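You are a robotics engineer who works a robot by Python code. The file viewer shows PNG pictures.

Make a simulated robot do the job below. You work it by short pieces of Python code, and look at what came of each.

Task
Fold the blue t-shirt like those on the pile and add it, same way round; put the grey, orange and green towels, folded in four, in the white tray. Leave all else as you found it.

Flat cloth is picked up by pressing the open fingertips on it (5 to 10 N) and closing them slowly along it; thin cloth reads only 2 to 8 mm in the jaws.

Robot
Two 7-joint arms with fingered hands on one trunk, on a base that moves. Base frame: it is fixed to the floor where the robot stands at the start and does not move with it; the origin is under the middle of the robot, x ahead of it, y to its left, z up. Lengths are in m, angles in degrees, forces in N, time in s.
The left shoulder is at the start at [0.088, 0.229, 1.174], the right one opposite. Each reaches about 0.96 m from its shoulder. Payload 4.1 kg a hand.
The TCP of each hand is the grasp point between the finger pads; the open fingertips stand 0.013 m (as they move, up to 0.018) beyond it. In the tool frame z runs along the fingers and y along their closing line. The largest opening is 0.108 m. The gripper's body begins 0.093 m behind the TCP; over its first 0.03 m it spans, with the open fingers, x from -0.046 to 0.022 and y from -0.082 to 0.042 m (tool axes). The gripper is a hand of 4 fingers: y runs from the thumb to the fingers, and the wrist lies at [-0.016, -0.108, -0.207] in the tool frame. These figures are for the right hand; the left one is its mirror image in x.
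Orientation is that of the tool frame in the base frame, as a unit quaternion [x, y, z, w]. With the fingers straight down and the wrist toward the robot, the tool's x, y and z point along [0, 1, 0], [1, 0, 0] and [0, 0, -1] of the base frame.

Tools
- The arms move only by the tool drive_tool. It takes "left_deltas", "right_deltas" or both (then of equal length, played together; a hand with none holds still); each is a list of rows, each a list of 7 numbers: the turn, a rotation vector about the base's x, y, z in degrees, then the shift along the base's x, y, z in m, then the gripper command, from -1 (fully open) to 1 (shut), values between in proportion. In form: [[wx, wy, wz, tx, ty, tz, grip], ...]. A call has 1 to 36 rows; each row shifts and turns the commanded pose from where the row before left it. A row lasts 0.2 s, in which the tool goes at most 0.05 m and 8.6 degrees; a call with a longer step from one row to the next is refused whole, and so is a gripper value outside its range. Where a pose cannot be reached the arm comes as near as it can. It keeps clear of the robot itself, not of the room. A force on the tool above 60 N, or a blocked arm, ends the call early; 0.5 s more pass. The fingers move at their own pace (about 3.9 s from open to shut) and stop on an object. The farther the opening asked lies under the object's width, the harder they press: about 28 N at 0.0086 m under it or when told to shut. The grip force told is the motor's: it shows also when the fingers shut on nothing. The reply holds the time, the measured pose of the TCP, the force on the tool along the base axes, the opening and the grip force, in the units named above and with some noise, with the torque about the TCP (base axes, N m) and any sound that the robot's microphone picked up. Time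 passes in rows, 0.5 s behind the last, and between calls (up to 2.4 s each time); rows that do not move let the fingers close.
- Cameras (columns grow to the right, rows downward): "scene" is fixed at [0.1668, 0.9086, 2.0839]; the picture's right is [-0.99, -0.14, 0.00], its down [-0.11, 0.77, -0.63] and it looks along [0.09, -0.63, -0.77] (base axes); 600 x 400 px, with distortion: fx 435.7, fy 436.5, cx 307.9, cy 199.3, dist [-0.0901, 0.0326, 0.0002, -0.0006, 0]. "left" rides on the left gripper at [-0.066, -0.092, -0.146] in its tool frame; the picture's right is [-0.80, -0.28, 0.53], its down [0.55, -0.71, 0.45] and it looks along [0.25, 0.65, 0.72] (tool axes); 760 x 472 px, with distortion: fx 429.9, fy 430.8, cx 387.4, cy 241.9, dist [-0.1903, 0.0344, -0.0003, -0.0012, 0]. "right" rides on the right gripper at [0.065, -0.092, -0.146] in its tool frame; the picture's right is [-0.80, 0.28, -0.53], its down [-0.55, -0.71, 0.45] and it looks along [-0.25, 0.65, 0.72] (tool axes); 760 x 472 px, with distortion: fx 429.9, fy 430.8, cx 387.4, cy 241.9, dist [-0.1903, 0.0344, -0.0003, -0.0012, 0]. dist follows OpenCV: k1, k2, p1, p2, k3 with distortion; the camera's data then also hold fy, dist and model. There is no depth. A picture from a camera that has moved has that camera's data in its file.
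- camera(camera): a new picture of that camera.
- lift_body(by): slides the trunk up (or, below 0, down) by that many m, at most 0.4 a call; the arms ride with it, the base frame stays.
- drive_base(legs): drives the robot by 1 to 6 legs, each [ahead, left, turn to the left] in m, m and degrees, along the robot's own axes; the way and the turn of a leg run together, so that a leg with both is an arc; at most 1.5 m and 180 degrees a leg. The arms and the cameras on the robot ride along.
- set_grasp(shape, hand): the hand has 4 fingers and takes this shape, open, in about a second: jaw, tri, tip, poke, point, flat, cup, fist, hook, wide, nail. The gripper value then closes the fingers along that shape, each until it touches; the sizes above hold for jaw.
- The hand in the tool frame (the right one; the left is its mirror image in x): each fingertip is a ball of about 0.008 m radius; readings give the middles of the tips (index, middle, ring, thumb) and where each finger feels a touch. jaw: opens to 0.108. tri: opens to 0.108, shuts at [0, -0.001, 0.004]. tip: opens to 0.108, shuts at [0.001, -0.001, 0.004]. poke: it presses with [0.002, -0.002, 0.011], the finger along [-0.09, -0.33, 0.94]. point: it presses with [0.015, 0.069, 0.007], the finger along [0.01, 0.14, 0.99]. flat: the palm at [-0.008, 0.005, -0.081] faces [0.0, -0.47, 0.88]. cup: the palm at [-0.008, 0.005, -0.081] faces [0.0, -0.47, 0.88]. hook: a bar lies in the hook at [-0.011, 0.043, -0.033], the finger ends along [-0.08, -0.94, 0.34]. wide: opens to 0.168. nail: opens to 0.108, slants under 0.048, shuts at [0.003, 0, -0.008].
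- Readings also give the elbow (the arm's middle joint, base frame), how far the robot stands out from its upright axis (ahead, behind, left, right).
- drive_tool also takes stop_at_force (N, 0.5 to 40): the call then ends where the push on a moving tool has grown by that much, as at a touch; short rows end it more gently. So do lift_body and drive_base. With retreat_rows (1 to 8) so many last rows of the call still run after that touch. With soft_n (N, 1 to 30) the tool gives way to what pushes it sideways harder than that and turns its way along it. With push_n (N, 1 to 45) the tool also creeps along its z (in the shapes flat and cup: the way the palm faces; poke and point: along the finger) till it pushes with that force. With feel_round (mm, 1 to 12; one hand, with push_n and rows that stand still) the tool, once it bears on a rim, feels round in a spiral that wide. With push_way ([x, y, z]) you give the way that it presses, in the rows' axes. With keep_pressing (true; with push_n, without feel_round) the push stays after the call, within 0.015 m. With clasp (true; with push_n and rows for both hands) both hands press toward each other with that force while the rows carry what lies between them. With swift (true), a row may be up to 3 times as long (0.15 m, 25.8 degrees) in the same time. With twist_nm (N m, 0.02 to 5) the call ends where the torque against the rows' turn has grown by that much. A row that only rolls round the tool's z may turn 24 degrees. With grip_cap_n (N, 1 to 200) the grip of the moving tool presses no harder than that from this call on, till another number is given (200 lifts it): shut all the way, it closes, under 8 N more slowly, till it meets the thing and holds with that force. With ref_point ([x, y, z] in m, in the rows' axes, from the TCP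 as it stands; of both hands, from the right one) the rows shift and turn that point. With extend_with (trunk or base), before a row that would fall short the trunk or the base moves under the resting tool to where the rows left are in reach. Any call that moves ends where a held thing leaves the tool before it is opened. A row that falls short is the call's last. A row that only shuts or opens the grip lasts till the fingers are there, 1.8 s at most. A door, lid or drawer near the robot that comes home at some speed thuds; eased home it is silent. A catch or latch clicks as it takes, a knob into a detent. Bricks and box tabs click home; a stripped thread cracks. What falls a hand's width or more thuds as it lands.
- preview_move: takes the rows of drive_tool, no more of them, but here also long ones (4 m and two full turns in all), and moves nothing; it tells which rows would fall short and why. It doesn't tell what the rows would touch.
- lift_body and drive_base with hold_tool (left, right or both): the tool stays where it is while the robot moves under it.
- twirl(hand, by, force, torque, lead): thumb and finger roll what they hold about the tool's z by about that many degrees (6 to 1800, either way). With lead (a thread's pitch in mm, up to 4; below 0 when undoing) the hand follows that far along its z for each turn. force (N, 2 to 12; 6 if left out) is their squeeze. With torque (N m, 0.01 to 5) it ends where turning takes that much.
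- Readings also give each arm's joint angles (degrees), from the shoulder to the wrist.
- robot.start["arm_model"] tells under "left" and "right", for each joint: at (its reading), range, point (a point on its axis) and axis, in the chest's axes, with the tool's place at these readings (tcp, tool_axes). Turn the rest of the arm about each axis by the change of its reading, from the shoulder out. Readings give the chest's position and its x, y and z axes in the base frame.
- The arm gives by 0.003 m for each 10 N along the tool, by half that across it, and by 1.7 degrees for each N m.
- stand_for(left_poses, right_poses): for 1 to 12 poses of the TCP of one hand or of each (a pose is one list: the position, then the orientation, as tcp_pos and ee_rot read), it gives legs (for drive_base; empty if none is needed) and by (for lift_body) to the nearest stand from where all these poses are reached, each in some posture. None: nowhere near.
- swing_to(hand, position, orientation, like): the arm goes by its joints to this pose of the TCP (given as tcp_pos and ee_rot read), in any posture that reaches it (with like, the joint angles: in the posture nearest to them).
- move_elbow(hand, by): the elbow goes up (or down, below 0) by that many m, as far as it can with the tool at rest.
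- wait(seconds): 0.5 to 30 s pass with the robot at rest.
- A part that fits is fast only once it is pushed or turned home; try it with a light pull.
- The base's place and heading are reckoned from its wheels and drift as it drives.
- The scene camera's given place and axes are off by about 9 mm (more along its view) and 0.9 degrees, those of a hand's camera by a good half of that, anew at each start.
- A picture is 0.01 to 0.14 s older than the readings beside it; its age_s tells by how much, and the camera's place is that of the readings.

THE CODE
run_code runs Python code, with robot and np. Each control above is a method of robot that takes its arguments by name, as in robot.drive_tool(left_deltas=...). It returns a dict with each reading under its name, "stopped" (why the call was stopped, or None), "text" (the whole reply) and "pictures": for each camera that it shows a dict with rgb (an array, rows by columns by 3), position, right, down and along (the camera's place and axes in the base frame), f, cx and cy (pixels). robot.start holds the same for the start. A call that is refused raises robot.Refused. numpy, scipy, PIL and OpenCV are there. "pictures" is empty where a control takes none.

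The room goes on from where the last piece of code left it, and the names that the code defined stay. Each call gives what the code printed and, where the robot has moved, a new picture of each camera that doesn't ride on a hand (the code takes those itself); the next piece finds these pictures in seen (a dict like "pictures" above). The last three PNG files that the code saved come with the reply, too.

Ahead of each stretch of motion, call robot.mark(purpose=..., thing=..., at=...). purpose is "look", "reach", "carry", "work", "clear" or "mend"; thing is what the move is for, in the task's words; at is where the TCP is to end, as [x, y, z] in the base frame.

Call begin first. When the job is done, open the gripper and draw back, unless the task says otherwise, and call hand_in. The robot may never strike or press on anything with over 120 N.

Request:
begin()

```text
The code runs in /workdir/runs/start0.
clock: 0.0
left_tcp_pos: [0.4241, 0.2414, 1.2994]
left_ee_rot: [0.707, 0.707, -0.001, -0.001]
left_wrist_force: [0.0, 0.0, 0.0]
left_moment: [0.0, 0.0, 0.0]
left_grip_width: 0.1076
left_gripper_force: 0.1
left_shape: jaw
left_fingertips: [[-0.0095, 0.0604, 0.0033], [0.0101, 0.0613, 0.0047], [0.0273, 0.0625, 0.0002], [0.0068, -0.061, 0.0017]]
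left_joint angles: [123.5, 88.4, -68.5, 111.3, -74.8, 97.3, -126.8]
left_elbow: [0.208, 0.539, 1.367]
right_tcp_pos: [0.5488, -0.1259, 1.3524]
right_ee_rot: [0.707, 0.707, -0.001, 0.001]
right_wrist_force: [0.0, 0.0, 0.0]
right_moment: [0.0, 0.0, 0.0]
right_grip_width: 0.1078
right_gripper_force: 0.1
right_shape: jaw
right_fingertips: [[0.0085, 0.0612, 0.0038], [-0.0096, 0.0628, 0.0041], [-0.0279, 0.0624, 0.0001], [-0.0066, -0.0604, 0.0025]]
right_joint angles: [127.2, 63.1, -74.8, 84.4, -81.6, 95.5, -129.4]
right_elbow: [0.312, -0.418, 1.422]
trunk travel left (down, up): [-0.648, 0.292]
robot x, y, heading: [-0.0001, -0.0009, -0.1]
stands out: [0.63, 0.29, 0.61, 0.49]
chest position: [0.0037, 0.0007, 1.141]
chest axes: [[1.0, 0.0, -0.0032], [0.0, 1.0, -0.0006], [0.0032, 0.0006, 1.0]]
at 0 s; pictures: scene
```

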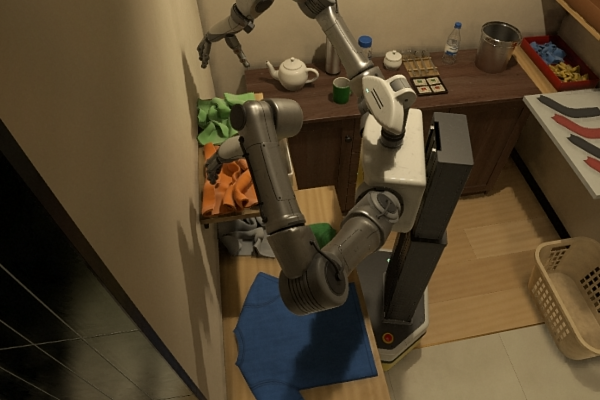

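```python
from PIL import Image
import cv2, os
print(robot.start.keys())
def save(p,name,scale=1):
    im=Image.fromarray(np.asarray(p['rgb']).astype(np.uint8))
    if scale!=1: im=im.resize((int(im.width*scale),int(im.height*scale)),Image.LANCZOS)
    im.save(name)
P={}
for c in ['scene','left','right']:
    r=robot.camera(camera=c)
    P[c]=r['pictures'][c]
    print({k:v for k,v in P[c].items() if k!='rgb'})
save(P['scene'],'s.png',2.5);save(P['left'],'l.png',1.5);save(P['right'],'r.png',1.5)
print(robot.start['arm_model'])
```

```text
dict_keys(['stopped', 'text', 'clock', 'left_tcp_pos', 'left_ee_rot', 'left_wrist_force', 'left_moment', 'left_grip_width', 'left_gripper_force', 'left_shape', 'left_fingertips', 'left_joint angles', 'left_elbow', 'right_tcp_pos', 'right_ee_rot', 'right_wrist_force', 'right_moment', 'right_grip_width', 'right_gripper_force', 'right_shape', 'right_fingertips', 'right_joint angles', 'right_elbow', 'trunk travel left (down, up)', 'robot x, y, heading', 'stands out', 'chest position', 'chest axes', 'pictures', 'arm_model'])
{'position': array([0.1668, 0.9086, 2.0839]), 'right': array([-0.9894, -0.1449,  0.    ]), 'down': array([-0.1122,  0.766 , -0.6329]), 'along': array([ 0.0917, -0.6262, -0.7742]), 'f': 435.7, 'cx': 307.9, 'cy': 199.3, 'fy': 436.5, 'dist': array([-0.0901,  0.0326,  0.0002, -0.0006,  0.    ]), 'model': 'radial', 'age_s': 0.045}
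{'position': array([0.3324, 0.1756, 1.4448]), 'right': array([-0.283 , -0.7986, -0.5311]), 'down': array([-0.7068,  0.548 , -0.4473]), 'along': array([ 0.6483,  0.2487, -0.7196]), 'f': 429.9, 'cx': 387.4, 'cy': 241.9, 'fy': 430.8, 'dist': array([-0.1903,  0.0344, -0.0003, -0.0012,  0.    ]), 'model': 'radial', 'age_s': 0.038}
{'position': array([ 0.4563, -0.0609,  1.4981]), 'right': array([ 0.2837, -0.797 ,  0.5332]), 'down': array([-0.7056, -0.5501, -0.4467]), 'along': array([ 0.6493, -0.2495, -0.7185]), 'f': 429.9, 'cx': 387.4, 'cy': 241.9, 'fy': 430.8, 'dist': array([-0.1903,  0.0344, -0.0003, -0.0012,  0.    ]), 'model': 'radial', 'age_s': 0.035}
{'left': {'at': [123.52, 88.39, -68.45, 111.29, -74.77, 97.28, -126.78], 'range': [[-66.0, 170.0], [-23.0, 147.0], [-147.0, 147.0], [2.0, 144.0], [-164.0, 164.0], [-115.0, 115.0], [-172.0, 172.0]], 'point': [[0.0663, 0.165, 0.0006], [0.0843, 0.2286, 0.033], [0.115, 0.3264, 0.0848], [0.2033, 0.5382, 0.2268], [0.2591, 0.4733, 0.2964], [0.3065, 0.2559, 0.3681], [0.3398, 0.256, 0.3243]], 'axis': [[0.001, -0.9552, -0.2961], [-0.5548, -0.2468, 0.7945], [-0.2672, -0.8515, -0.4511], [0.8054, 0.0597, -0.5897], [-0.396, 0.7945, -0.4604], [0.6371, 0.5988, 0.4854], [-0.6058, -0.0004, 0.7957]], 'slides': [False, False, False, False, False, False, False], 'tcp': [0.4157, 0.2398, 0.1616], 'tool_axes': [[-0.0002, 1.0, 0.0003], [1.0, 0.0002, 0.0049], [0.0049, 0.0003, -1.0]]}, 'right': {'at': [127.15, 63.07, -74.84, 84.44, -81.61, 95.49, -129.44], 'range': [[-66.0, 170.0], [-23.0, 147.0], [-147.0, 147.0], [2.0, 144.0], [-164.0, 164.0], [-115.0, 115.0], [-172.0, 172.0]], 'point': [[0.0663, -0.1663, 0.0004], [0.0835, -0.2296, 0.0338], [0.1471, -0.2942, 0.1044], [0.3076, -0.4187, 0.282], [0.3708, -0.3577, 0.3487], [0.4306, -0.1437, 0.4214], [0.464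, -0.1437, 0.3776]], 'axis': [[-0.001, -0.9555, 0.295], [0.6064, -0.2351, -0.7596], [0.5529, -0.562, 0.6153], [-0.7347, 0.0195, 0.6781], [0.4448, 0.7686, 0.4598], [-0.6139, 0.6355, -0.4684], [0.6067, 0.0001, -0.795]], 'slides': [False, False, False, False, False, False, False], 'tcp': [0.5401, -0.1275, 0.2151], 'tool_axes': [[0.0001, 1.0, 0.0002], [1.0, -0.0001, 0.0061], [0.0061, 0.0002, -1.0]]}}
at 0 s; pictures: s.png, l.png, r.png
```

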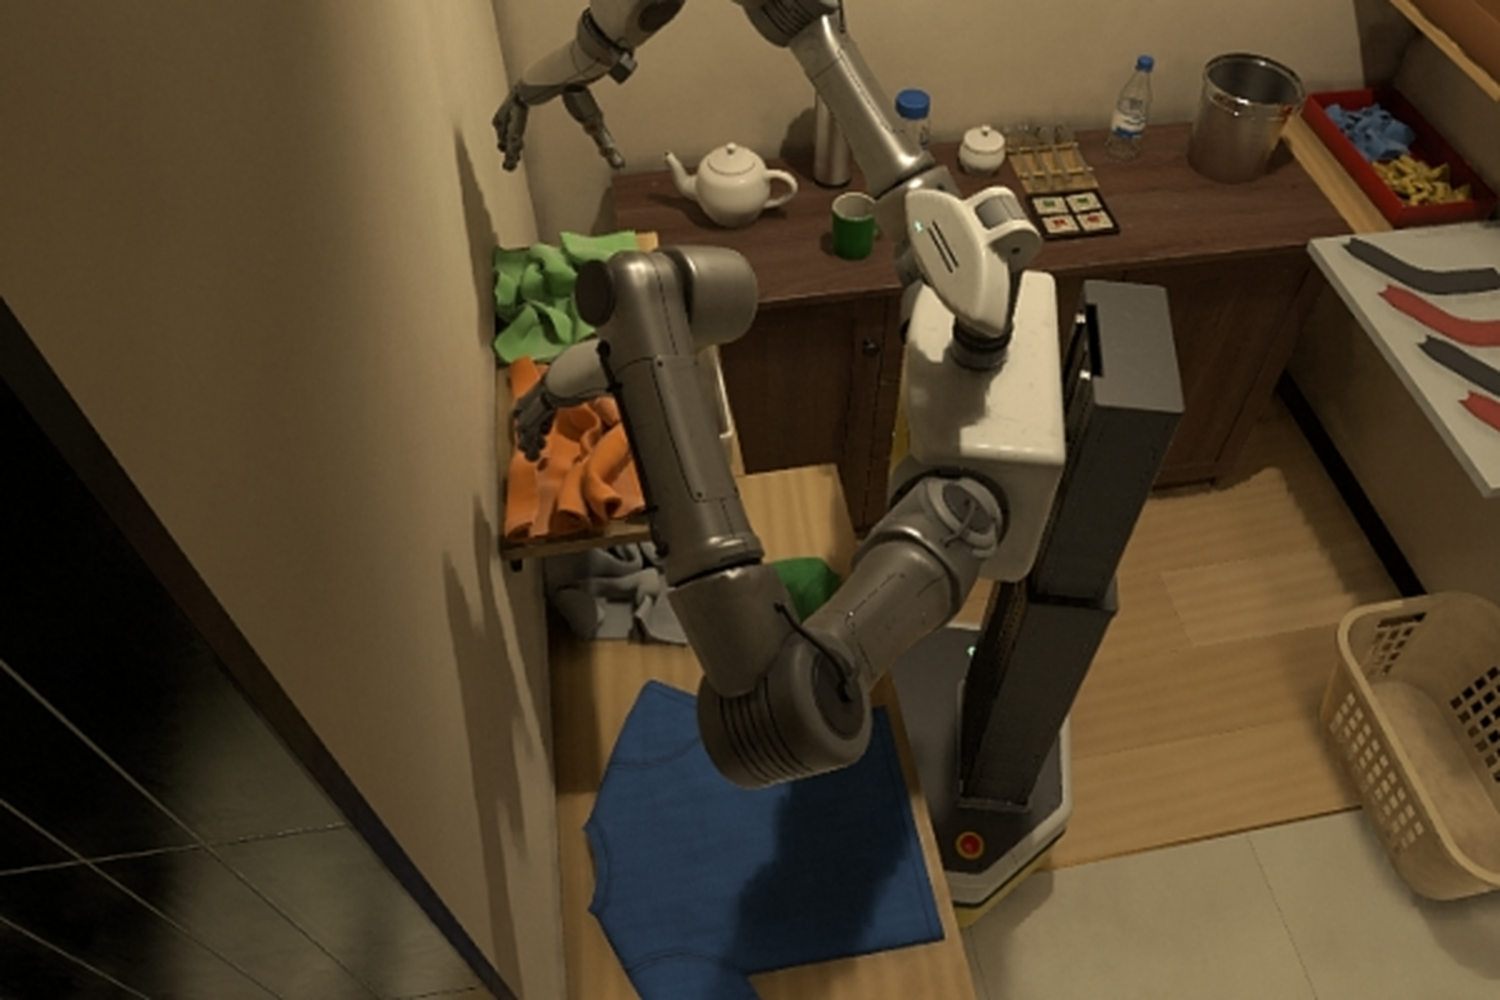

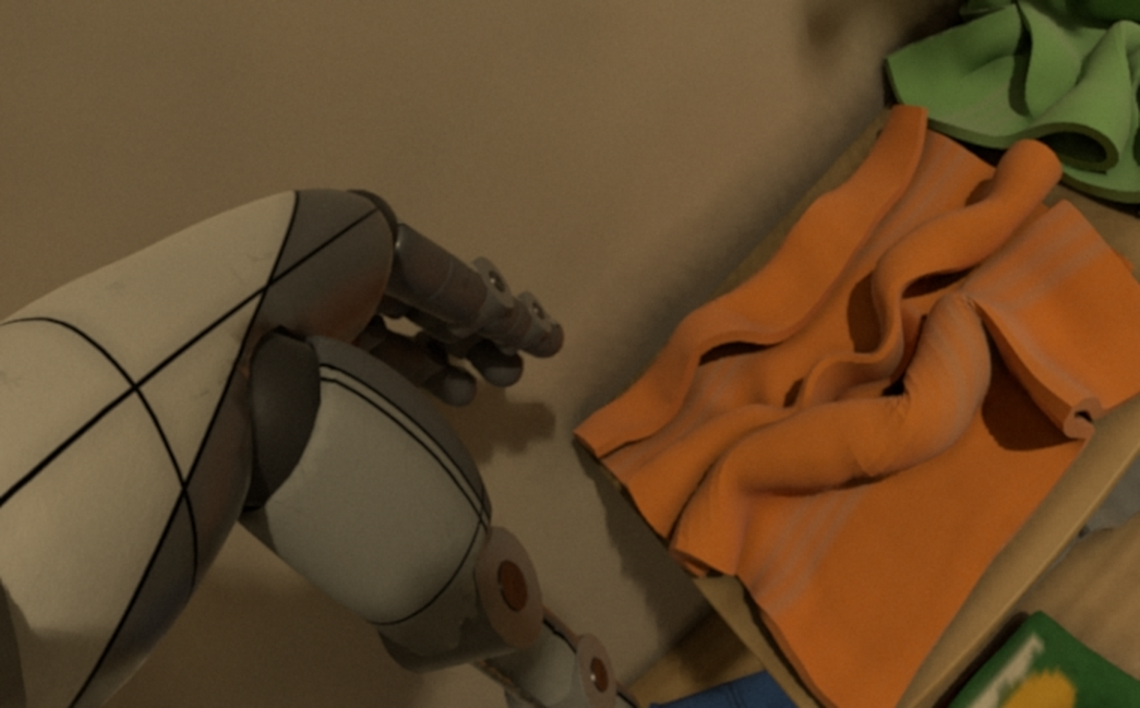

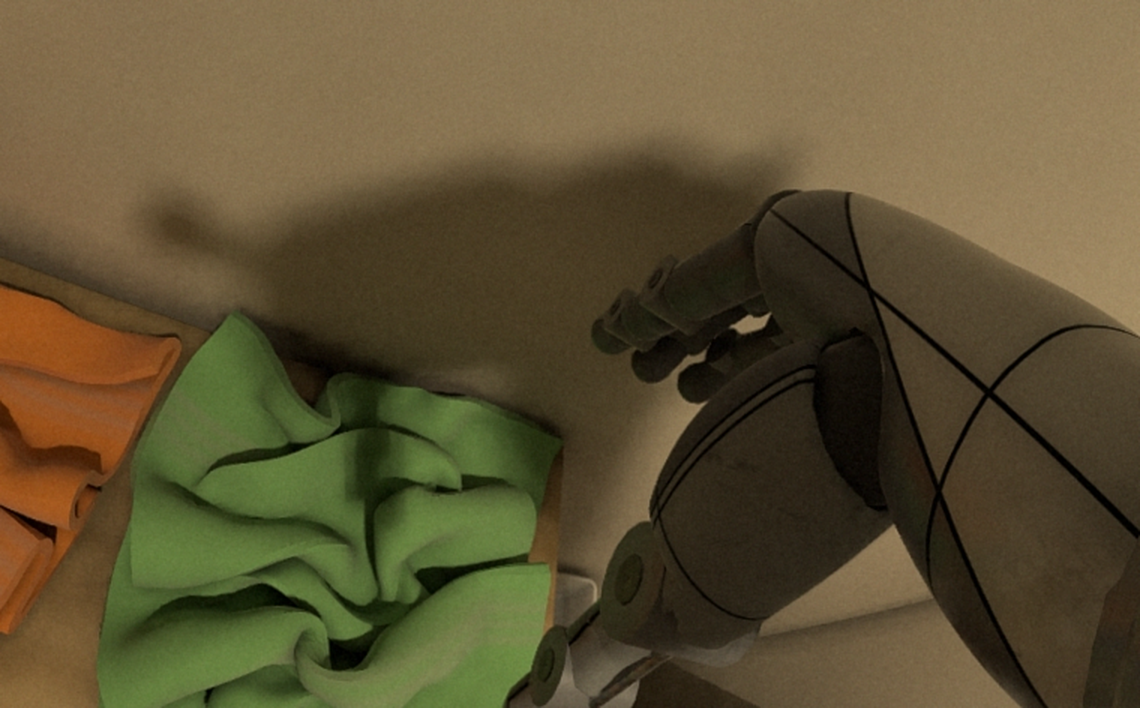

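```python
from scipy.spatial.transform import Rotation as Rot
def KD(p): return np.array([[p['f'],0,p['cx']],[0,p.get('fy',p['f']),p['cy']],[0,0,1.]]),np.array(p['dist'],float)
def RM(p):
    R=np.array([p['right'],p['down'],p['along']],float)
    U,S,Vt=np.linalg.svd(R); return U@Vt
def ray(p,u,v):
    K,D=KD(p)
    x=cv2.undistortPointsIter(np.array([[[u,v]]],float),K,D,None,None,(3,100,1e-9))[0,0]
    d=RM(p).T@np.array([x[0],x[1],1.]); return np.array(p['position'],float),d/np.linalg.norm(d)
def onz(p,u,v,z):
    o,d=ray(p,u,v); return o+d*(z-o[2])/d[2]
def proj(p,X):
    K,D=KD(p); X=np.atleast_2d(np.array(X,float))
    Xc=(X-np.array(p['position']))@RM(p).T
    return cv2.projectPoints(Xc,np.zeros(3),np.zeros(3),K,D)[0][:,0]
def tri(obs):
    A=np.zeros((3,3));b=np.zeros(3);rs=[]
    for p,u,v in obs:
        o,d=ray(p,u,v);M=np.eye(3)-np.outer(d,d);A+=M;b+=M@o;rs.append((o,M))
    X=np.linalg.solve(A,b)
    return X,[round(float(np.linalg.norm(M@(X-o))),4) for o,M in rs]
np.set_printoptions(precision=4,suppress=True,linewidth=150)
L,R_,S=P['left'],P['right'],P['scene']
print('green corner',tri([(L,888/1.5,57/1.5),(R_,236/1.5,313/1.5)]))
print('orange corner',tri([(L,925/1.5,108/1.5),(R_,180/1.5,338/1.5)]))
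print('orange near corner',tri([(L,577/1.5,432/1.5),(S,508/2.5,535/2.5)]))
print('green far corner',tri([(R_,560/1.5,440/1.5),(S,497/2.5,250/2.5)]))
print('green far corner2',tri([(R_,548/1.5,565/1.5),(S,562/2.5,233/2.5)]))
print('blue',[onz(S,u/2.5,v/2.5,z) for z in (0.7,0.75,0.8) for u,v in [(943,938),(655,682),(585,825)]])
def crop(p,box,name,scale=4,gain=1.0):
    a=np.clip(np.asarray(p['rgb']).astype(float)*gain,0,255).astype(np.uint8)
    im=Image.fromarray(a).crop(box); im=im.resize((int(im.width*scale),int(im.height*scale)),Image.BICUBIC); im.save(name)
crop(S,(180,70,400,270),'c.png',6,1.4)
```

```text
green corner (array([0.6311, 0.0183, 1.1821]), [0.0004, 0.0004])
orange corner (array([0.5967, 0.029 , 1.175 ]), [0.0084, 0.0084])
orange near corner (array([0.5277, 0.2785, 1.1928]), [0.0049, 0.0049])
green far corner (array([ 0.683 , -0.1769,  1.1877]), [0.0068, 0.0068])
green far corner2 (array([ 0.5893, -0.1797,  1.2245]), [0.0064, 0.0064])
blue [array([0.0137, 0.4588, 0.7   ]), array([0.4453, 0.1524, 0.7   ]), array([0.4925, 0.3787, 0.7   ]), array([0.0192, 0.475 , 0.75  ]), array([0.4352, 0.1797, 0.75  ]), array([0.4807, 0.3979, 0.75  ]), array([0.0247, 0.4913, 0.8   ]), array([0.4252, 0.207 , 0.8   ]), array([0.4689, 0.417 , 0.8   ])]
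at 0 s; pictures: c.png
```

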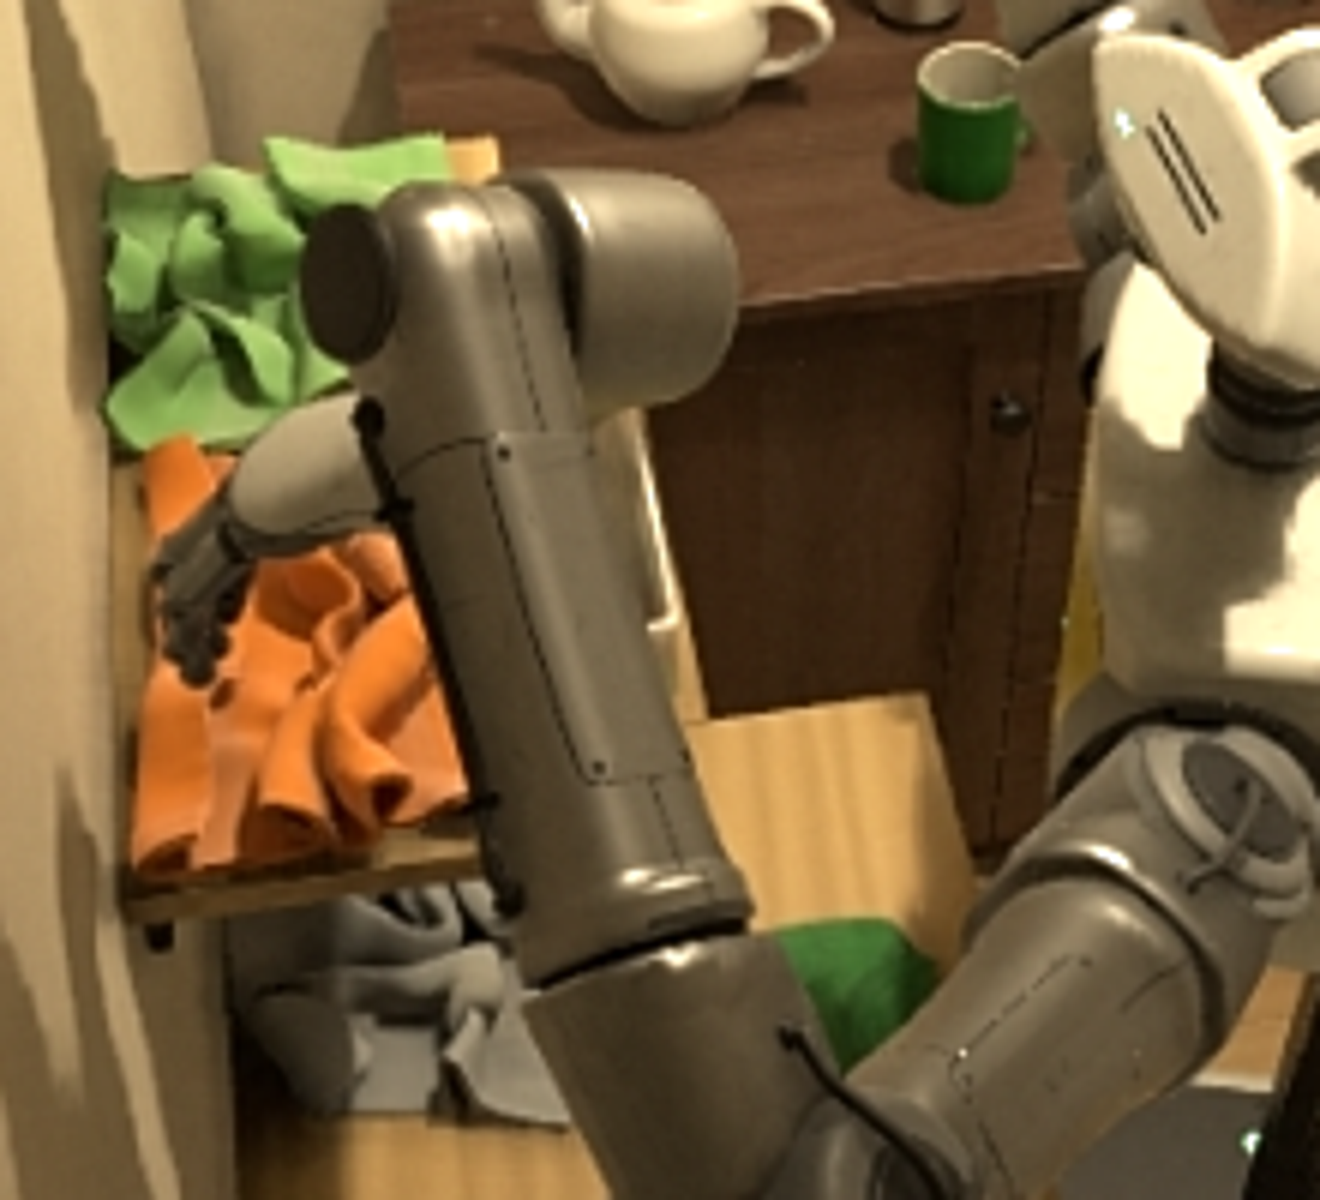

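```python
print('blue sleeve',tri([(L,765/1.5,672/1.5),(S,655/2.5,682/2.5)]))
crop(L,(380,340,760,472),'c.png',4,1.8)
crop(R_,(300,330,660,472),'c2.png',4,1.8)
crop(S,(200,230,420,400),'c3.png',6,1.4)
for z in (0.6,0.7,0.75,0.8,0.85):
    print(z,[onz(S,u/2.5,v/2.5,z)[:2] for u,v in [(835,465),(980,1000),(550,640),(560,1000),(743,475)]])
```

```text
blue sleeve (array([0.4051, 0.2973, 0.9671]), [0.0133, 0.0133])
0.6 [array([ 0.2372, -0.3853]), array([-0.0496,  0.5   ]), array([0.6476, 0.0481]), array([0.4901, 0.5788]), array([ 0.3978, -0.3378])]
0.7 [array([ 0.2325, -0.2981]), array([-0.035 ,  0.5276]), array([0.6152, 0.1061]), array([0.4683, 0.601 ]), array([ 0.3822, -0.2538])]
0.75 [array([ 0.2301, -0.2545]), array([-0.0277,  0.5413]), array([0.599 , 0.1351]), array([0.4574, 0.6121]), array([ 0.3744, -0.2118])]
0.8 [array([ 0.2277, -0.2109]), array([-0.0205,  0.5551]), array([0.5828, 0.1641]), array([0.4466, 0.6232]), array([ 0.3666, -0.1698])]
0.85 [array([ 0.2254, -0.1673]), array([-0.0132,  0.5689]), array([0.5666, 0.193 ]), array([0.4357, 0.6343]), array([ 0.3588, -0.1278])]
at 0 s; pictures: c.png, c2.png, c3.png
```

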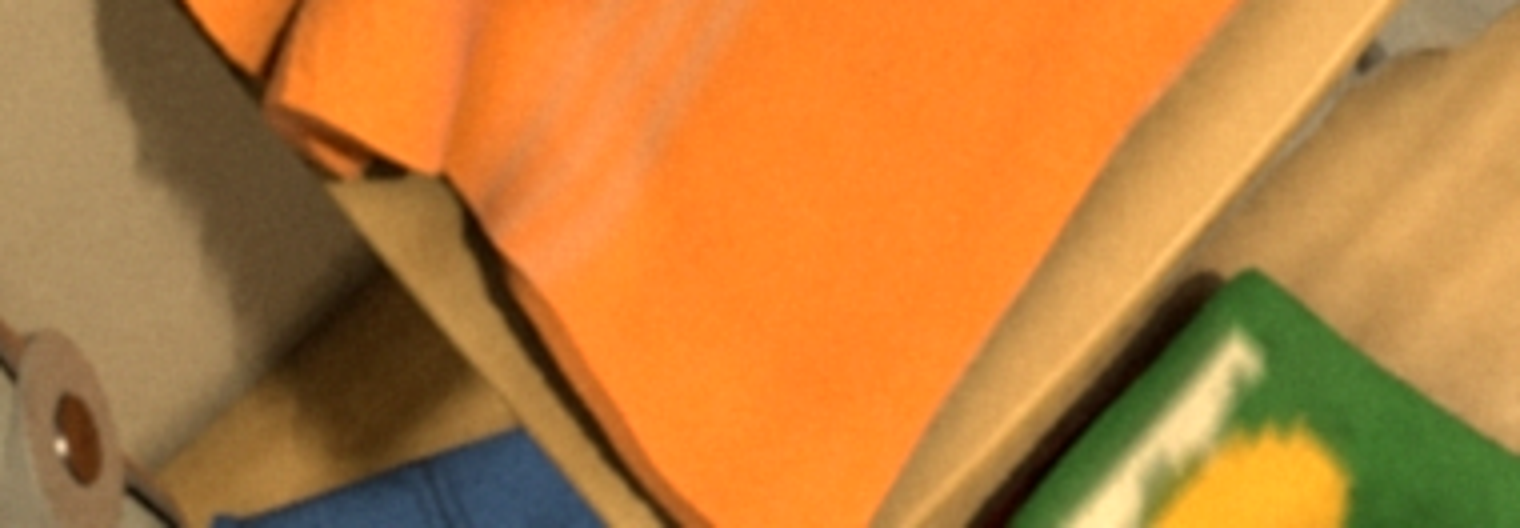

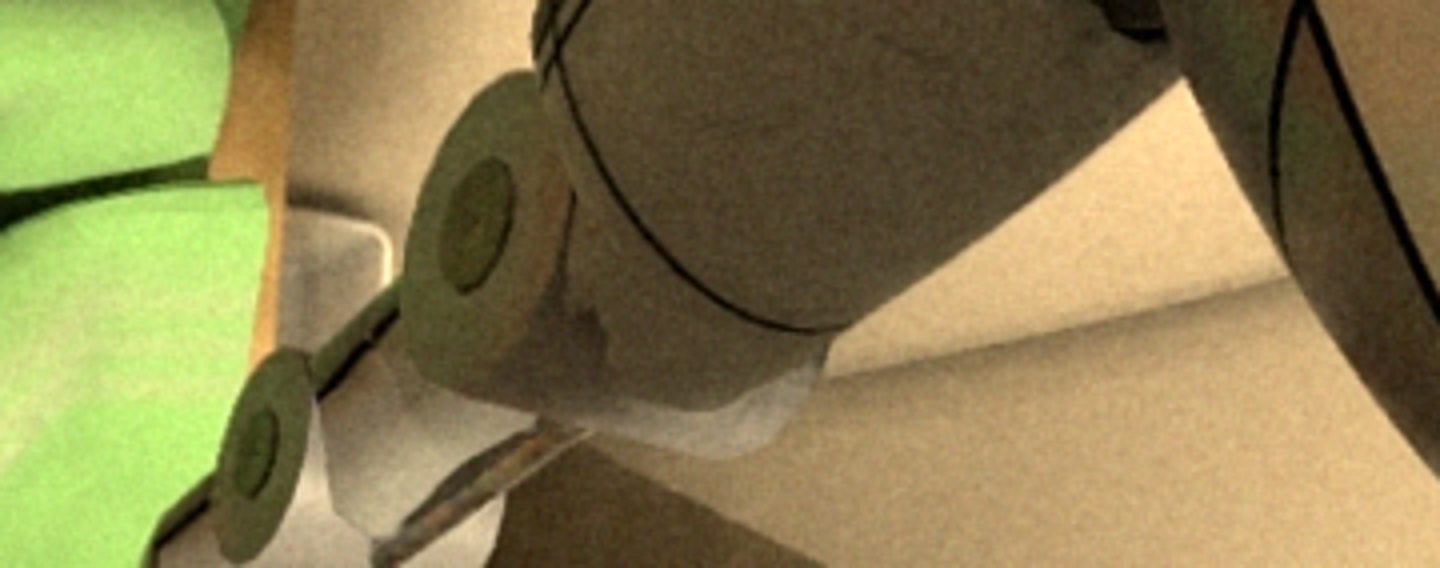

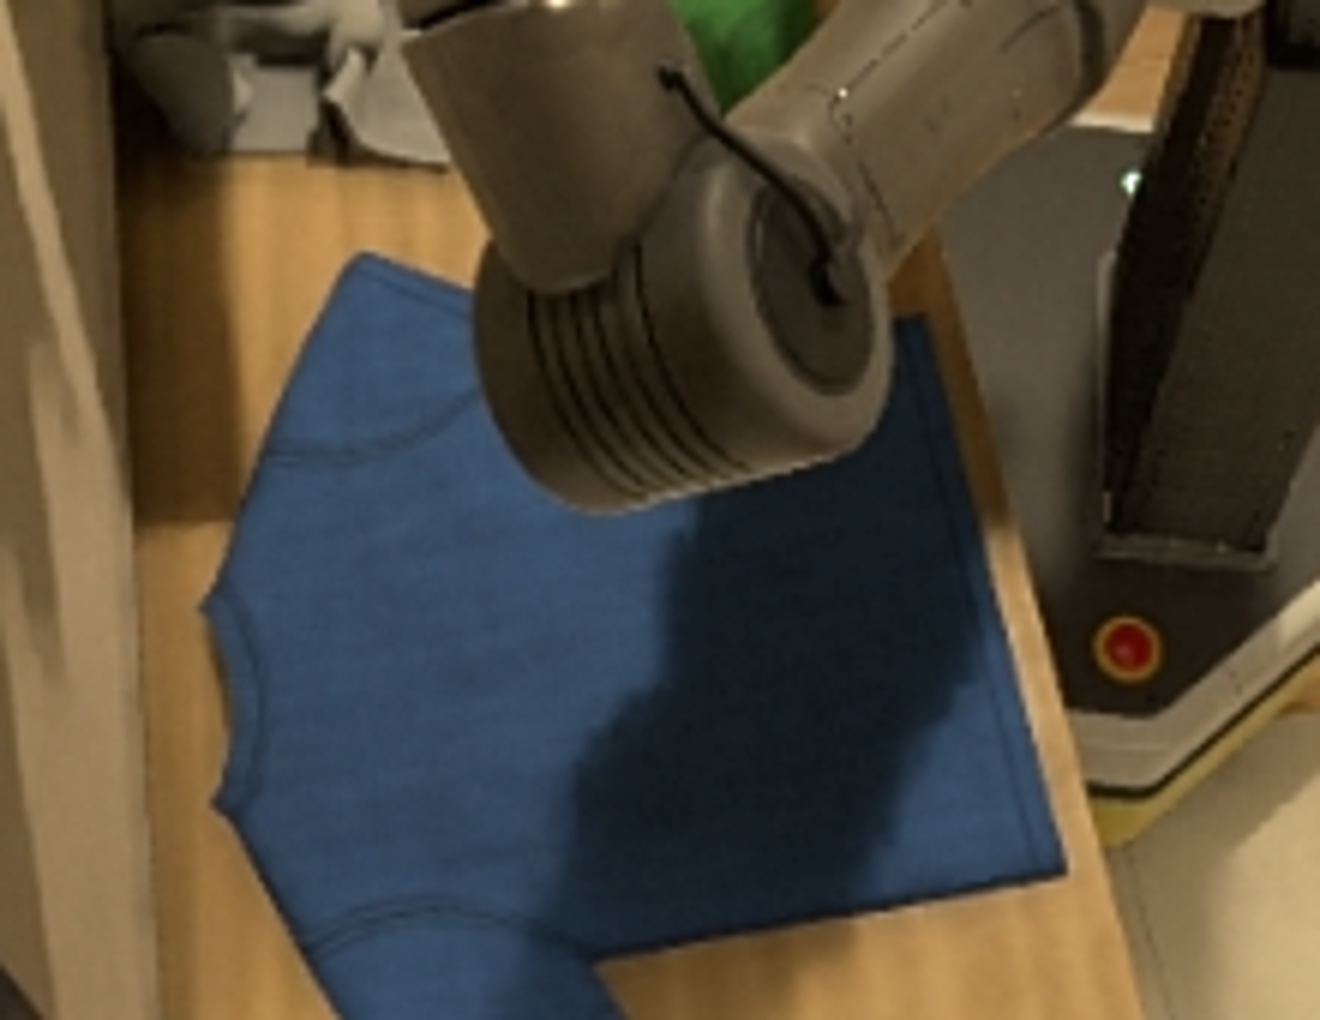

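```python
TH=np.radians(16.8)
def setTH(t):
    global TH,eu,ev
    TH=t; eu=np.array([np.cos(t),np.sin(t),0]); ev=np.array([-np.sin(t),np.cos(t),0])
setTH(TH)
ez=np.array([0,0,1.])
def W(u,v,z): return u*eu+v*ev+z*ez
def T(X): X=np.asarray(X,float); return np.stack([X@eu,X@ev,X[...,2]],-1)
def ortho(p,z,ur,vr,res=0.001,gain=1.3,grid=0.1,name=None,marks=None):
    # up = +u , left = +v
    us=np.arange(ur[1],ur[0],-res); vs=np.arange(vr[1],vr[0],-res)
    U,V=np.meshgrid(us,vs,indexing='ij')
    X=U[...,None]*eu+V[...,None]*ev+z*ez
    Xc=(X-np.array(p['position']))@RM(p).T
    K,D=KD(p)
    x=Xc[...,0]/Xc[...,2];y=Xc[...,1]/Xc[...,2];r2=x*x+y*y
    f=1+D[0]*r2+D[1]*r2*r2
    xd=x*f+2*D[2]*x*y+D[3]*(r2+2*x*x); yd=y*f+D[2]*(r2+2*y*y)+2*D[3]*x*y
    mx=(K[0,0]*xd+K[0,2]).astype(np.float32);my=(K[1,1]*yd+K[1,2]).astype(np.float32)
    bad=(Xc[...,2]<0.02)|(r2>2.5); mx[bad]=-10
    im=cv2.remap(np.asarray(p['rgb']).astype(np.uint8),mx,my,cv2.INTER_CUBIC)
    im=np.clip(255*((im/255.)*gain)**0.85,0,255).astype(np.uint8).copy()
    if grid:
        ov=im.copy()
        for u in np.arange(np.ceil(ur[0]/grid)*grid,ur[1],grid):
            r=int(round((ur[1]-u)/res)); cv2.line(ov,(0,r),(im.shape[1],r),(255,255,255),1)
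        for v in np.arange(np.ceil(vr[0]/grid)*grid,vr[1],grid):
            c=int(round((vr[1]-v)/res)); cv2.line(ov,(c,0),(c,im.shape[0]),(255,255,255),1)
        im=cv2.addWeighted(ov,0.3,im,0.7,0)
        for u in np.arange(np.ceil(ur[0]/grid)*grid,ur[1],grid):
            r=int(round((ur[1]-u)/res)); cv2.putText(im,'%.2f'%u,(2,r-2),0,0.45,(255,255,0),1)
        for v in np.arange(np.ceil(vr[0]/grid)*grid,vr[1],grid):
            c=int(round((vr[1]-v)/res)); cv2.putText(im,'%.2f'%v,(c+2,12),0,0.45,(0,255,255),1)
    for m in (marks or []):
        cv2.drawMarker(im,(int(round((vr[1]-m[1])/res)),int(round((ur[1]-m[0])/res))),(255,0,255),0,12,1)
    if name: Image.fromarray(im).save(name)
    return im
ortho(S,0.75,(-0.1,0.75),(-0.7,0.8),0.001,name='o1.png')
ortho(S,0.0,(-1.4,0.6),(-1.2,1.0),0.002,grid=0.2,name='o2.png')
ortho(S,0.85,(-1.2,0.7),(-1.2,0.8),0.002,grid=0.2,name='o3.png');
```

```text
at 0 s; pictures: o1.png, o2.png, o3.png
```

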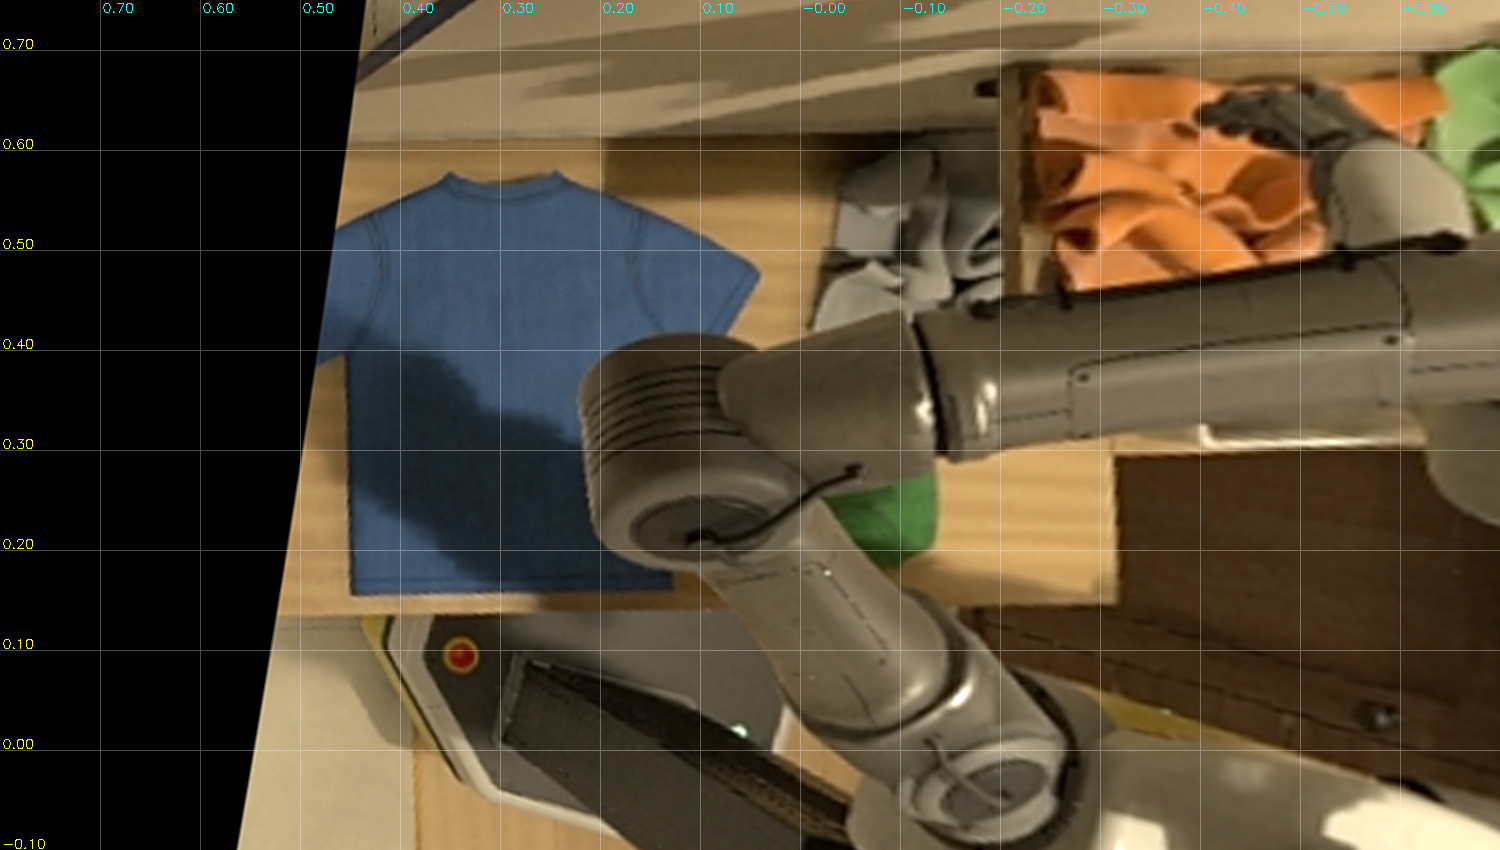

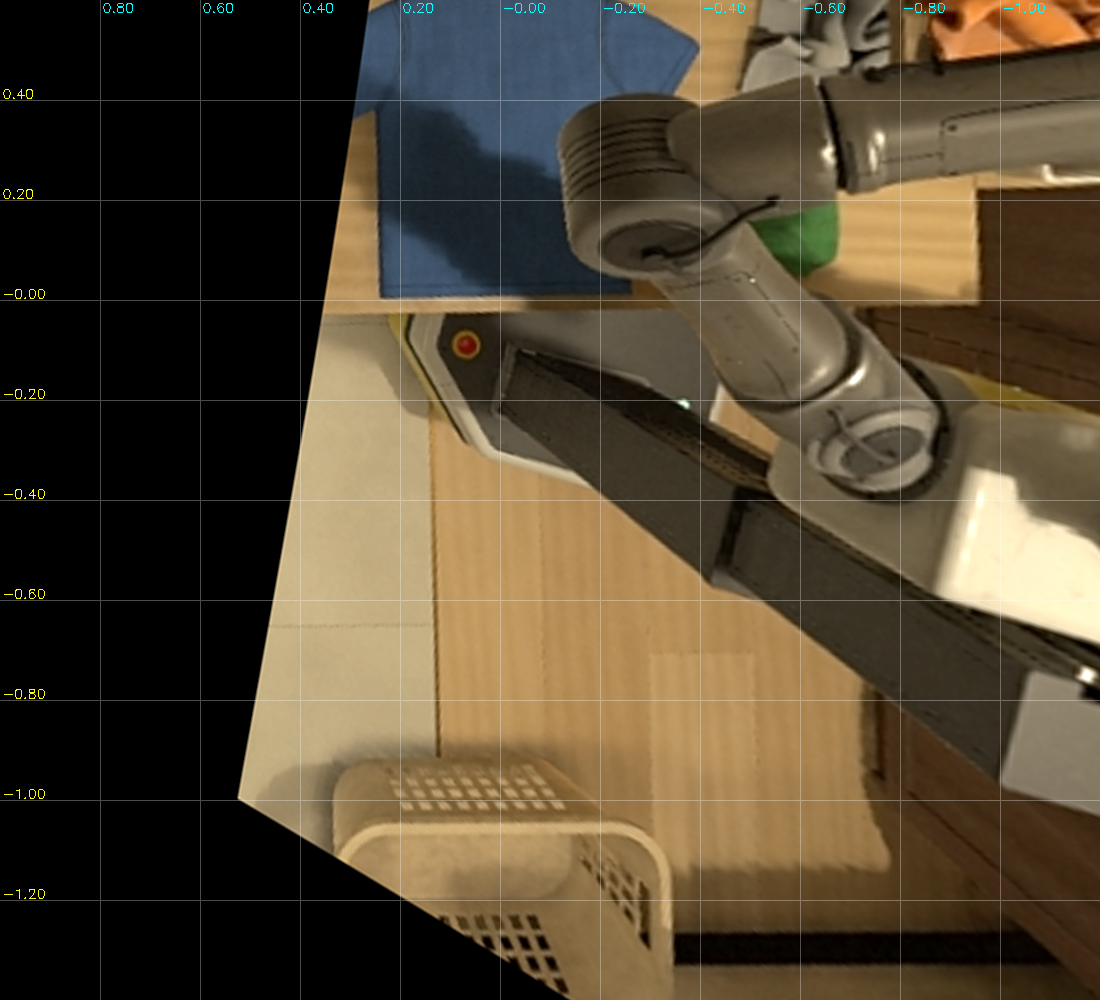

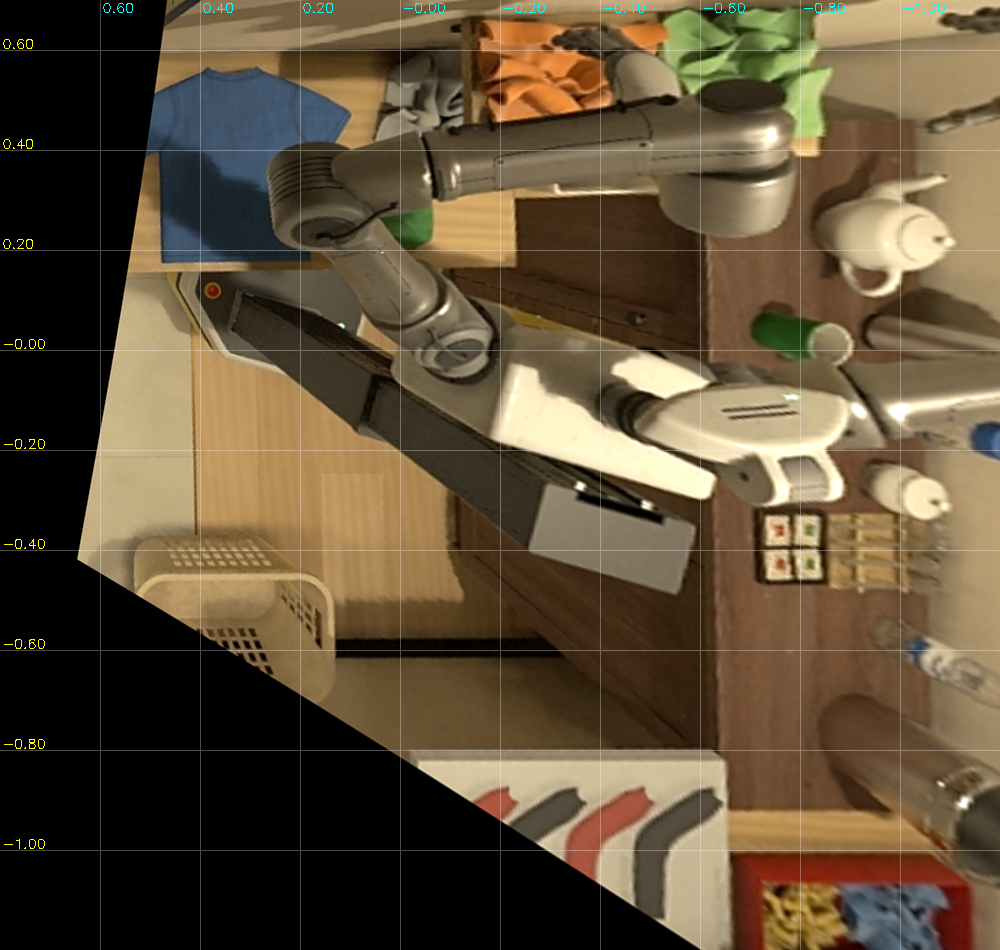

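```python
setTH(np.radians(17.6))
AM=robot.start['arm_model']
from scipy.optimize import least_squares
def rotm(a,t):
    a=np.asarray(a,float);a=a/np.linalg.norm(a);K=np.array([[0,-a[2],a[1]],[a[2],0,-a[0]],[-a[1],a[0],0]])
    return np.eye(3)+np.sin(t)*K+(1-np.cos(t))*K@K
def fk(h,q):
    m=AM[h];R=np.eye(3);t=np.zeros(3);pts=[]
    for i in range(7):
        p=np.array(m['point'][i]);pts.append(R@p+t)
        Ri=rotm(m['axis'][i],np.radians(q[i]-m['at'][i]))
        t=t+R@(p-Ri@p);R=R@Ri
    return R@np.array(m['tcp'])+t,R@np.array(m['tool_axes']).T,np.array(pts)
for h in AM:
    p,R,pts=fk(h,AM[h]['at']);print(h,p,np.linalg.norm(np.diff(pts,axis=0),axis=1))
    print(fk(h,[0,0,0,2,0,0,0]))
def Rtool(yaw,pitch=0,roll=0,frame=None):
    # yaw: direction of tool y (thumb->fingers) from +u, ccw. pitch>0: fingers point forward (along tool y). roll about tool y
    t=(TH if frame is None else frame)+np.radians(yaw)
    y=np.array([np.cos(t),np.sin(t),0]);z=np.array([0,0,-1.]);x=np.cross(y,z)
    R=np.stack([x,y,z],1)
    return R@rotm([1,0,0],-np.radians(pitch))@rotm([0,1,0],np.radians(roll))
print(Rtool(0,0,0,0),Rtool(0,20,0,0))
def ik(h,pc,Rc,q0,w=0.002):
    rg=np.array(AM[h]['range']);q0=np.clip(np.array(q0,float),rg[:,0]+1.01,rg[:,1]-1.01)
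    def f(q):
        p,R,_=fk(h,q)
        return np.r_[(p-pc)*10,Rot.from_matrix(R@Rc.T).as_rotvec()*2,w*np.radians(q-q0)]
    s=least_squares(f,q0,bounds=(rg[:,0]+1,rg[:,1]-1),x_scale=57.,max_nfev=60)
    return s.x,np.linalg.norm(s.fun[:3])/10,np.degrees(np.linalg.norm(s.fun[3:6])/2)
for h,sg in (('left',1),('right',-1)):
  for (x,y,yaw) in [(0.38,0.16,0),(0.38,0.16,-45),(0.38,0.16,-90),(0.38,-0.16,-45),(0.38,-0.16,-90),(0.75,0.2,0),(0.75,0.2,-45),(0.75,0.2,-90),(0.75,-0.1,-45),(0.75,-0.2,-45),(0.75,-0.2,-90)]:
    if h=='right':continue
    q,e,er=ik(h,np.array([x,y*sg,0.76-1.141]),Rtool(yaw*sg,0,0,0),[60,50,-50,100,-70,60,-100])
    print(h,x,y,yaw,q.round(0),round(e,3),round(er,1),(fk(h,q)[2][3]+[0,0,1.141]).round(2))
```

```text
left [0.4157 0.2398 0.1616] [0.0736 0.1149 0.2699 0.1103 0.2338 0.055 ]
(array([ 0.0509,  0.288 , -0.945 ]), array([[ 0.0001,  0.821 , -0.571 ],
       [ 1.    ,  0.0003,  0.0006],
       [ 0.0006, -0.571 , -0.821 ]]), array([[ 0.0663,  0.165 ,  0.0006],
       [ 0.0664,  0.2386,  0.0006],
       [ 0.0667,  0.2387, -0.1142],
       [ 0.0991,  0.2388, -0.3821],
       [ 0.0716,  0.2388, -0.4889],
       [ 0.0802,  0.3042, -0.7132],
       [ 0.0824,  0.3042, -0.7682]]))
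right [ 0.5401 -0.1275  0.2151] [0.0736 0.1149 0.2698 0.1103 0.2338 0.0551]
(array([ 0.0508, -0.2885, -0.9453]), array([[-0.0001,  0.821 , -0.5709],
       [ 1.    ,  0.0005,  0.0005],
       [ 0.0006, -0.5709, -0.821 ]]), array([[ 0.0663, -0.1663,  0.0004],
       [ 0.0664, -0.2399,  0.0004],
       [ 0.0666, -0.2398, -0.1146],
       [ 0.099 , -0.2398, -0.3824],
       [ 0.0715, -0.2397, -0.4892],
       [ 0.08  , -0.3048, -0.7136],
       [ 0.0821, -0.3048, -0.7686]]))
[[ 0.  1.  0.]
 [ 1.  0.  0.]
 [ 0.  0. -1.]] [[ 0.      0.9397  0.342 ]
 [ 1.      0.      0.    ]
 [ 0.      0.342  -0.9397]]
left 0.38 0.16 0 [  68.   53.  -96.  143. -155.   89.  -68.] 0.0 0.0 [0.39 0.46 1.1 ]
left 0.38 0.16 -45 [  40.   70.  -65.  135. -139.   50. -141.] 0.0 0.0 [0.26 0.57 1.05]
left 0.38 0.16 -90 [ 101.   53. -136.  122. -143.   -3. -143.] 0.0 0.0 [0.41 0.42 1.27]
left 0.38 -0.16 -45 [  73.   15.  -84.  112. -145.   72. -107.] 0.0 0.0 [0.45 0.22 1.04]
left 0.38 -0.16 -90 [  79.   21.  -93.  100. -110.   35. -169.] 0.0 0.0 [0.46 0.25 1.09]
left 0.75 0.2 0 [  67.   47.  -75.   71. -125.   49. -128.] 0.0 0.0 [0.41 0.43 1.08]
left 0.75 0.2 -45 [  83.   49. -111.   72.  -90.   14. -171.] 0.017 12.9 [0.42 0.42 1.16]
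left 0.75 0.2 -90 [  86.   22. -142.   24. -163.  -69. -103.] 0.0 0.0 [0.47 0.26 1.12]
left 0.75 -0.1 -45 [  81.   17.  -95.   47.  -90.   30. -171.] 0.009 5.2 [0.47 0.22 1.09]
left 0.75 -0.2 -45 [  82.    3.  -93.   32.  -90.   31. -171.] 0.015 6.7 [0.45 0.13 1.08]
left 0.75 -0.2 -90 [  89.  -14. -146.    7. -163.  -50.  -75.] 0.029 8.3 [0.41 0.04 1.07]
at 0 s; pictures: none, as the robot has not moved
```

```python
ST=dict(robot.start)
def upd(r,show=True):
    global ST
    for k,v in r.items():
        if k not in('pictures',): ST[k]=v
    if show: status(r)
    return r
def status(r=None):
    r=r or ST
    s='t=%.1f stopped=%s'%(ST['clock'],r.get('stopped'))
    for h in('left','right'):
        s+='\n %s uvz=%s w=%.4f gf=%.1f F=%s q=%s elb=%s'%(h[0].upper(),T(ST[h+'_tcp_pos']).round(4),ST[h+'_grip_width'],ST[h+'_gripper_force'],np.round(ST[h+'_wrist_force'],1),np.round(ST[h+'_joint angles']).astype(int),T(ST[h+'_elbow']).round(2))
    x,y,hd=ST['robot x, y, heading']
    s+='\n base uv=%s hd=%.1f chest z=%.3f'%(T([x,y,0])[:2].round(3),hd,ST['chest position'][2])
    print(s)
def leg_to(u,v,hd):
    x,y,h0=ST['robot x, y, heading'];d=(W(u,v,0)[:2]-[x,y]);a=np.radians(h0)
    d=np.array([[np.cos(a),np.sin(a)],[-np.sin(a),np.cos(a)]])@d
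    th=np.radians(hd-h0)
    if abs(th)>1e-4:
        V=np.array([[np.sin(th),-(1-np.cos(th))],[1-np.cos(th),np.sin(th)]])/th;d=np.linalg.solve(V,d)
    return [float(d[0]),float(d[1]),float(hd-h0)]
ALL=[]
def snap(cams=('scene','left','right')):
    out={}
    for c in cams:
        out[c]=robot.camera(camera=c)['pictures'][c]
    ALL.append(out);print('snap',len(ALL)-1)
    return out
ALL.append(P)
lg=leg_to(-0.23,0.24,17.6);print(lg)
robot.mark(purpose='reach',thing='blue t-shirt',at=W(0.19,0.48,1.30).tolist())
r=upd(robot.drive_base(legs=[lg]))
print(r['text'])
P=snap()
save(P['scene'],'s.png',2.5);save(P['left'],'l.png',1.5);save(P['right'],'r.png',1.5)
```

```text
[-0.2650020462474468, 0.2034399078155924, 17.700000000000003]
t=2.7 stopped=None
 L uvz=[0.1906 0.4921 1.2999] w=0.1076 gf=0.1 F=[-0.2  0.3 -0.7] q=[ 124   88  -68  111  -75   97 -127] elb=[-0.03  0.79  1.37]
 R uvz=[0.3206 0.1265 1.3534] w=0.1078 gf=0.1 F=[ 0.8  0.3 -2. ] q=[ 127   63  -75   84  -82   96 -130] elb=[ 0.09 -0.17  1.42]
 base uv=[-0.229  0.242] hd=18.6 chest z=1.141
clock: 2.7
left_tcp_pos: [0.0329, 0.5267, 1.2999]
left_ee_rot: [0.585, 0.811, -0.001, 0.0]
left_wrist_force: [-0.2, 0.3, -0.7]
left_moment: [0.02, -0.21, -0.04]
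left_grip_width: 0.1076
left_gripper_force: 0.1
left_shape: jaw
left_fingertips: [[-0.0095, 0.0604, 0.0033], [0.0101, 0.0613, 0.0047], [0.0273, 0.0625, 0.0002], [0.0068, -0.061, 0.0017]]
left_joint angles: [123.6, 88.4, -68.4, 111.3, -74.7, 97.3, -126.7]
left_elbow: [-0.265, 0.741, 1.367]
right_tcp_pos: [0.2674, 0.2175, 1.3534]
right_ee_rot: [0.585, 0.811, -0.001, 0.001]
right_wrist_force: [0.8, 0.3, -2.0]
right_moment: [0.42, -0.1, -0.08]
right_grip_width: 0.1078
right_gripper_force: 0.1
right_shape: jaw
right_fingertips: [[0.0085, 0.0612, 0.0038], [-0.0096, 0.0628, 0.0041], [-0.0279, 0.0624, 0.0001], [-0.0066, -0.0604, 0.0025]]
right_joint angles: [127.2, 63.1, -74.8, 84.5, -81.6, 95.6, -129.5]
right_elbow: [0.137, -0.134, 1.422]
trunk travel left (down, up): [-0.648, 0.292]
robot x, y, heading: [-0.2913, 0.162, 18.6]
stands out: [0.63, 0.29, 0.61, 0.49]
chest position: [-0.2891, 0.1658, 1.1411]
chest axes: [[0.9488, 0.3158, -0.0023], [-0.3158, 0.9488, -0.0013], [0.0017, 0.0019, 1.0]]
snap 1
at 3 s; pictures: scene, s.png, l.png, r.png
```

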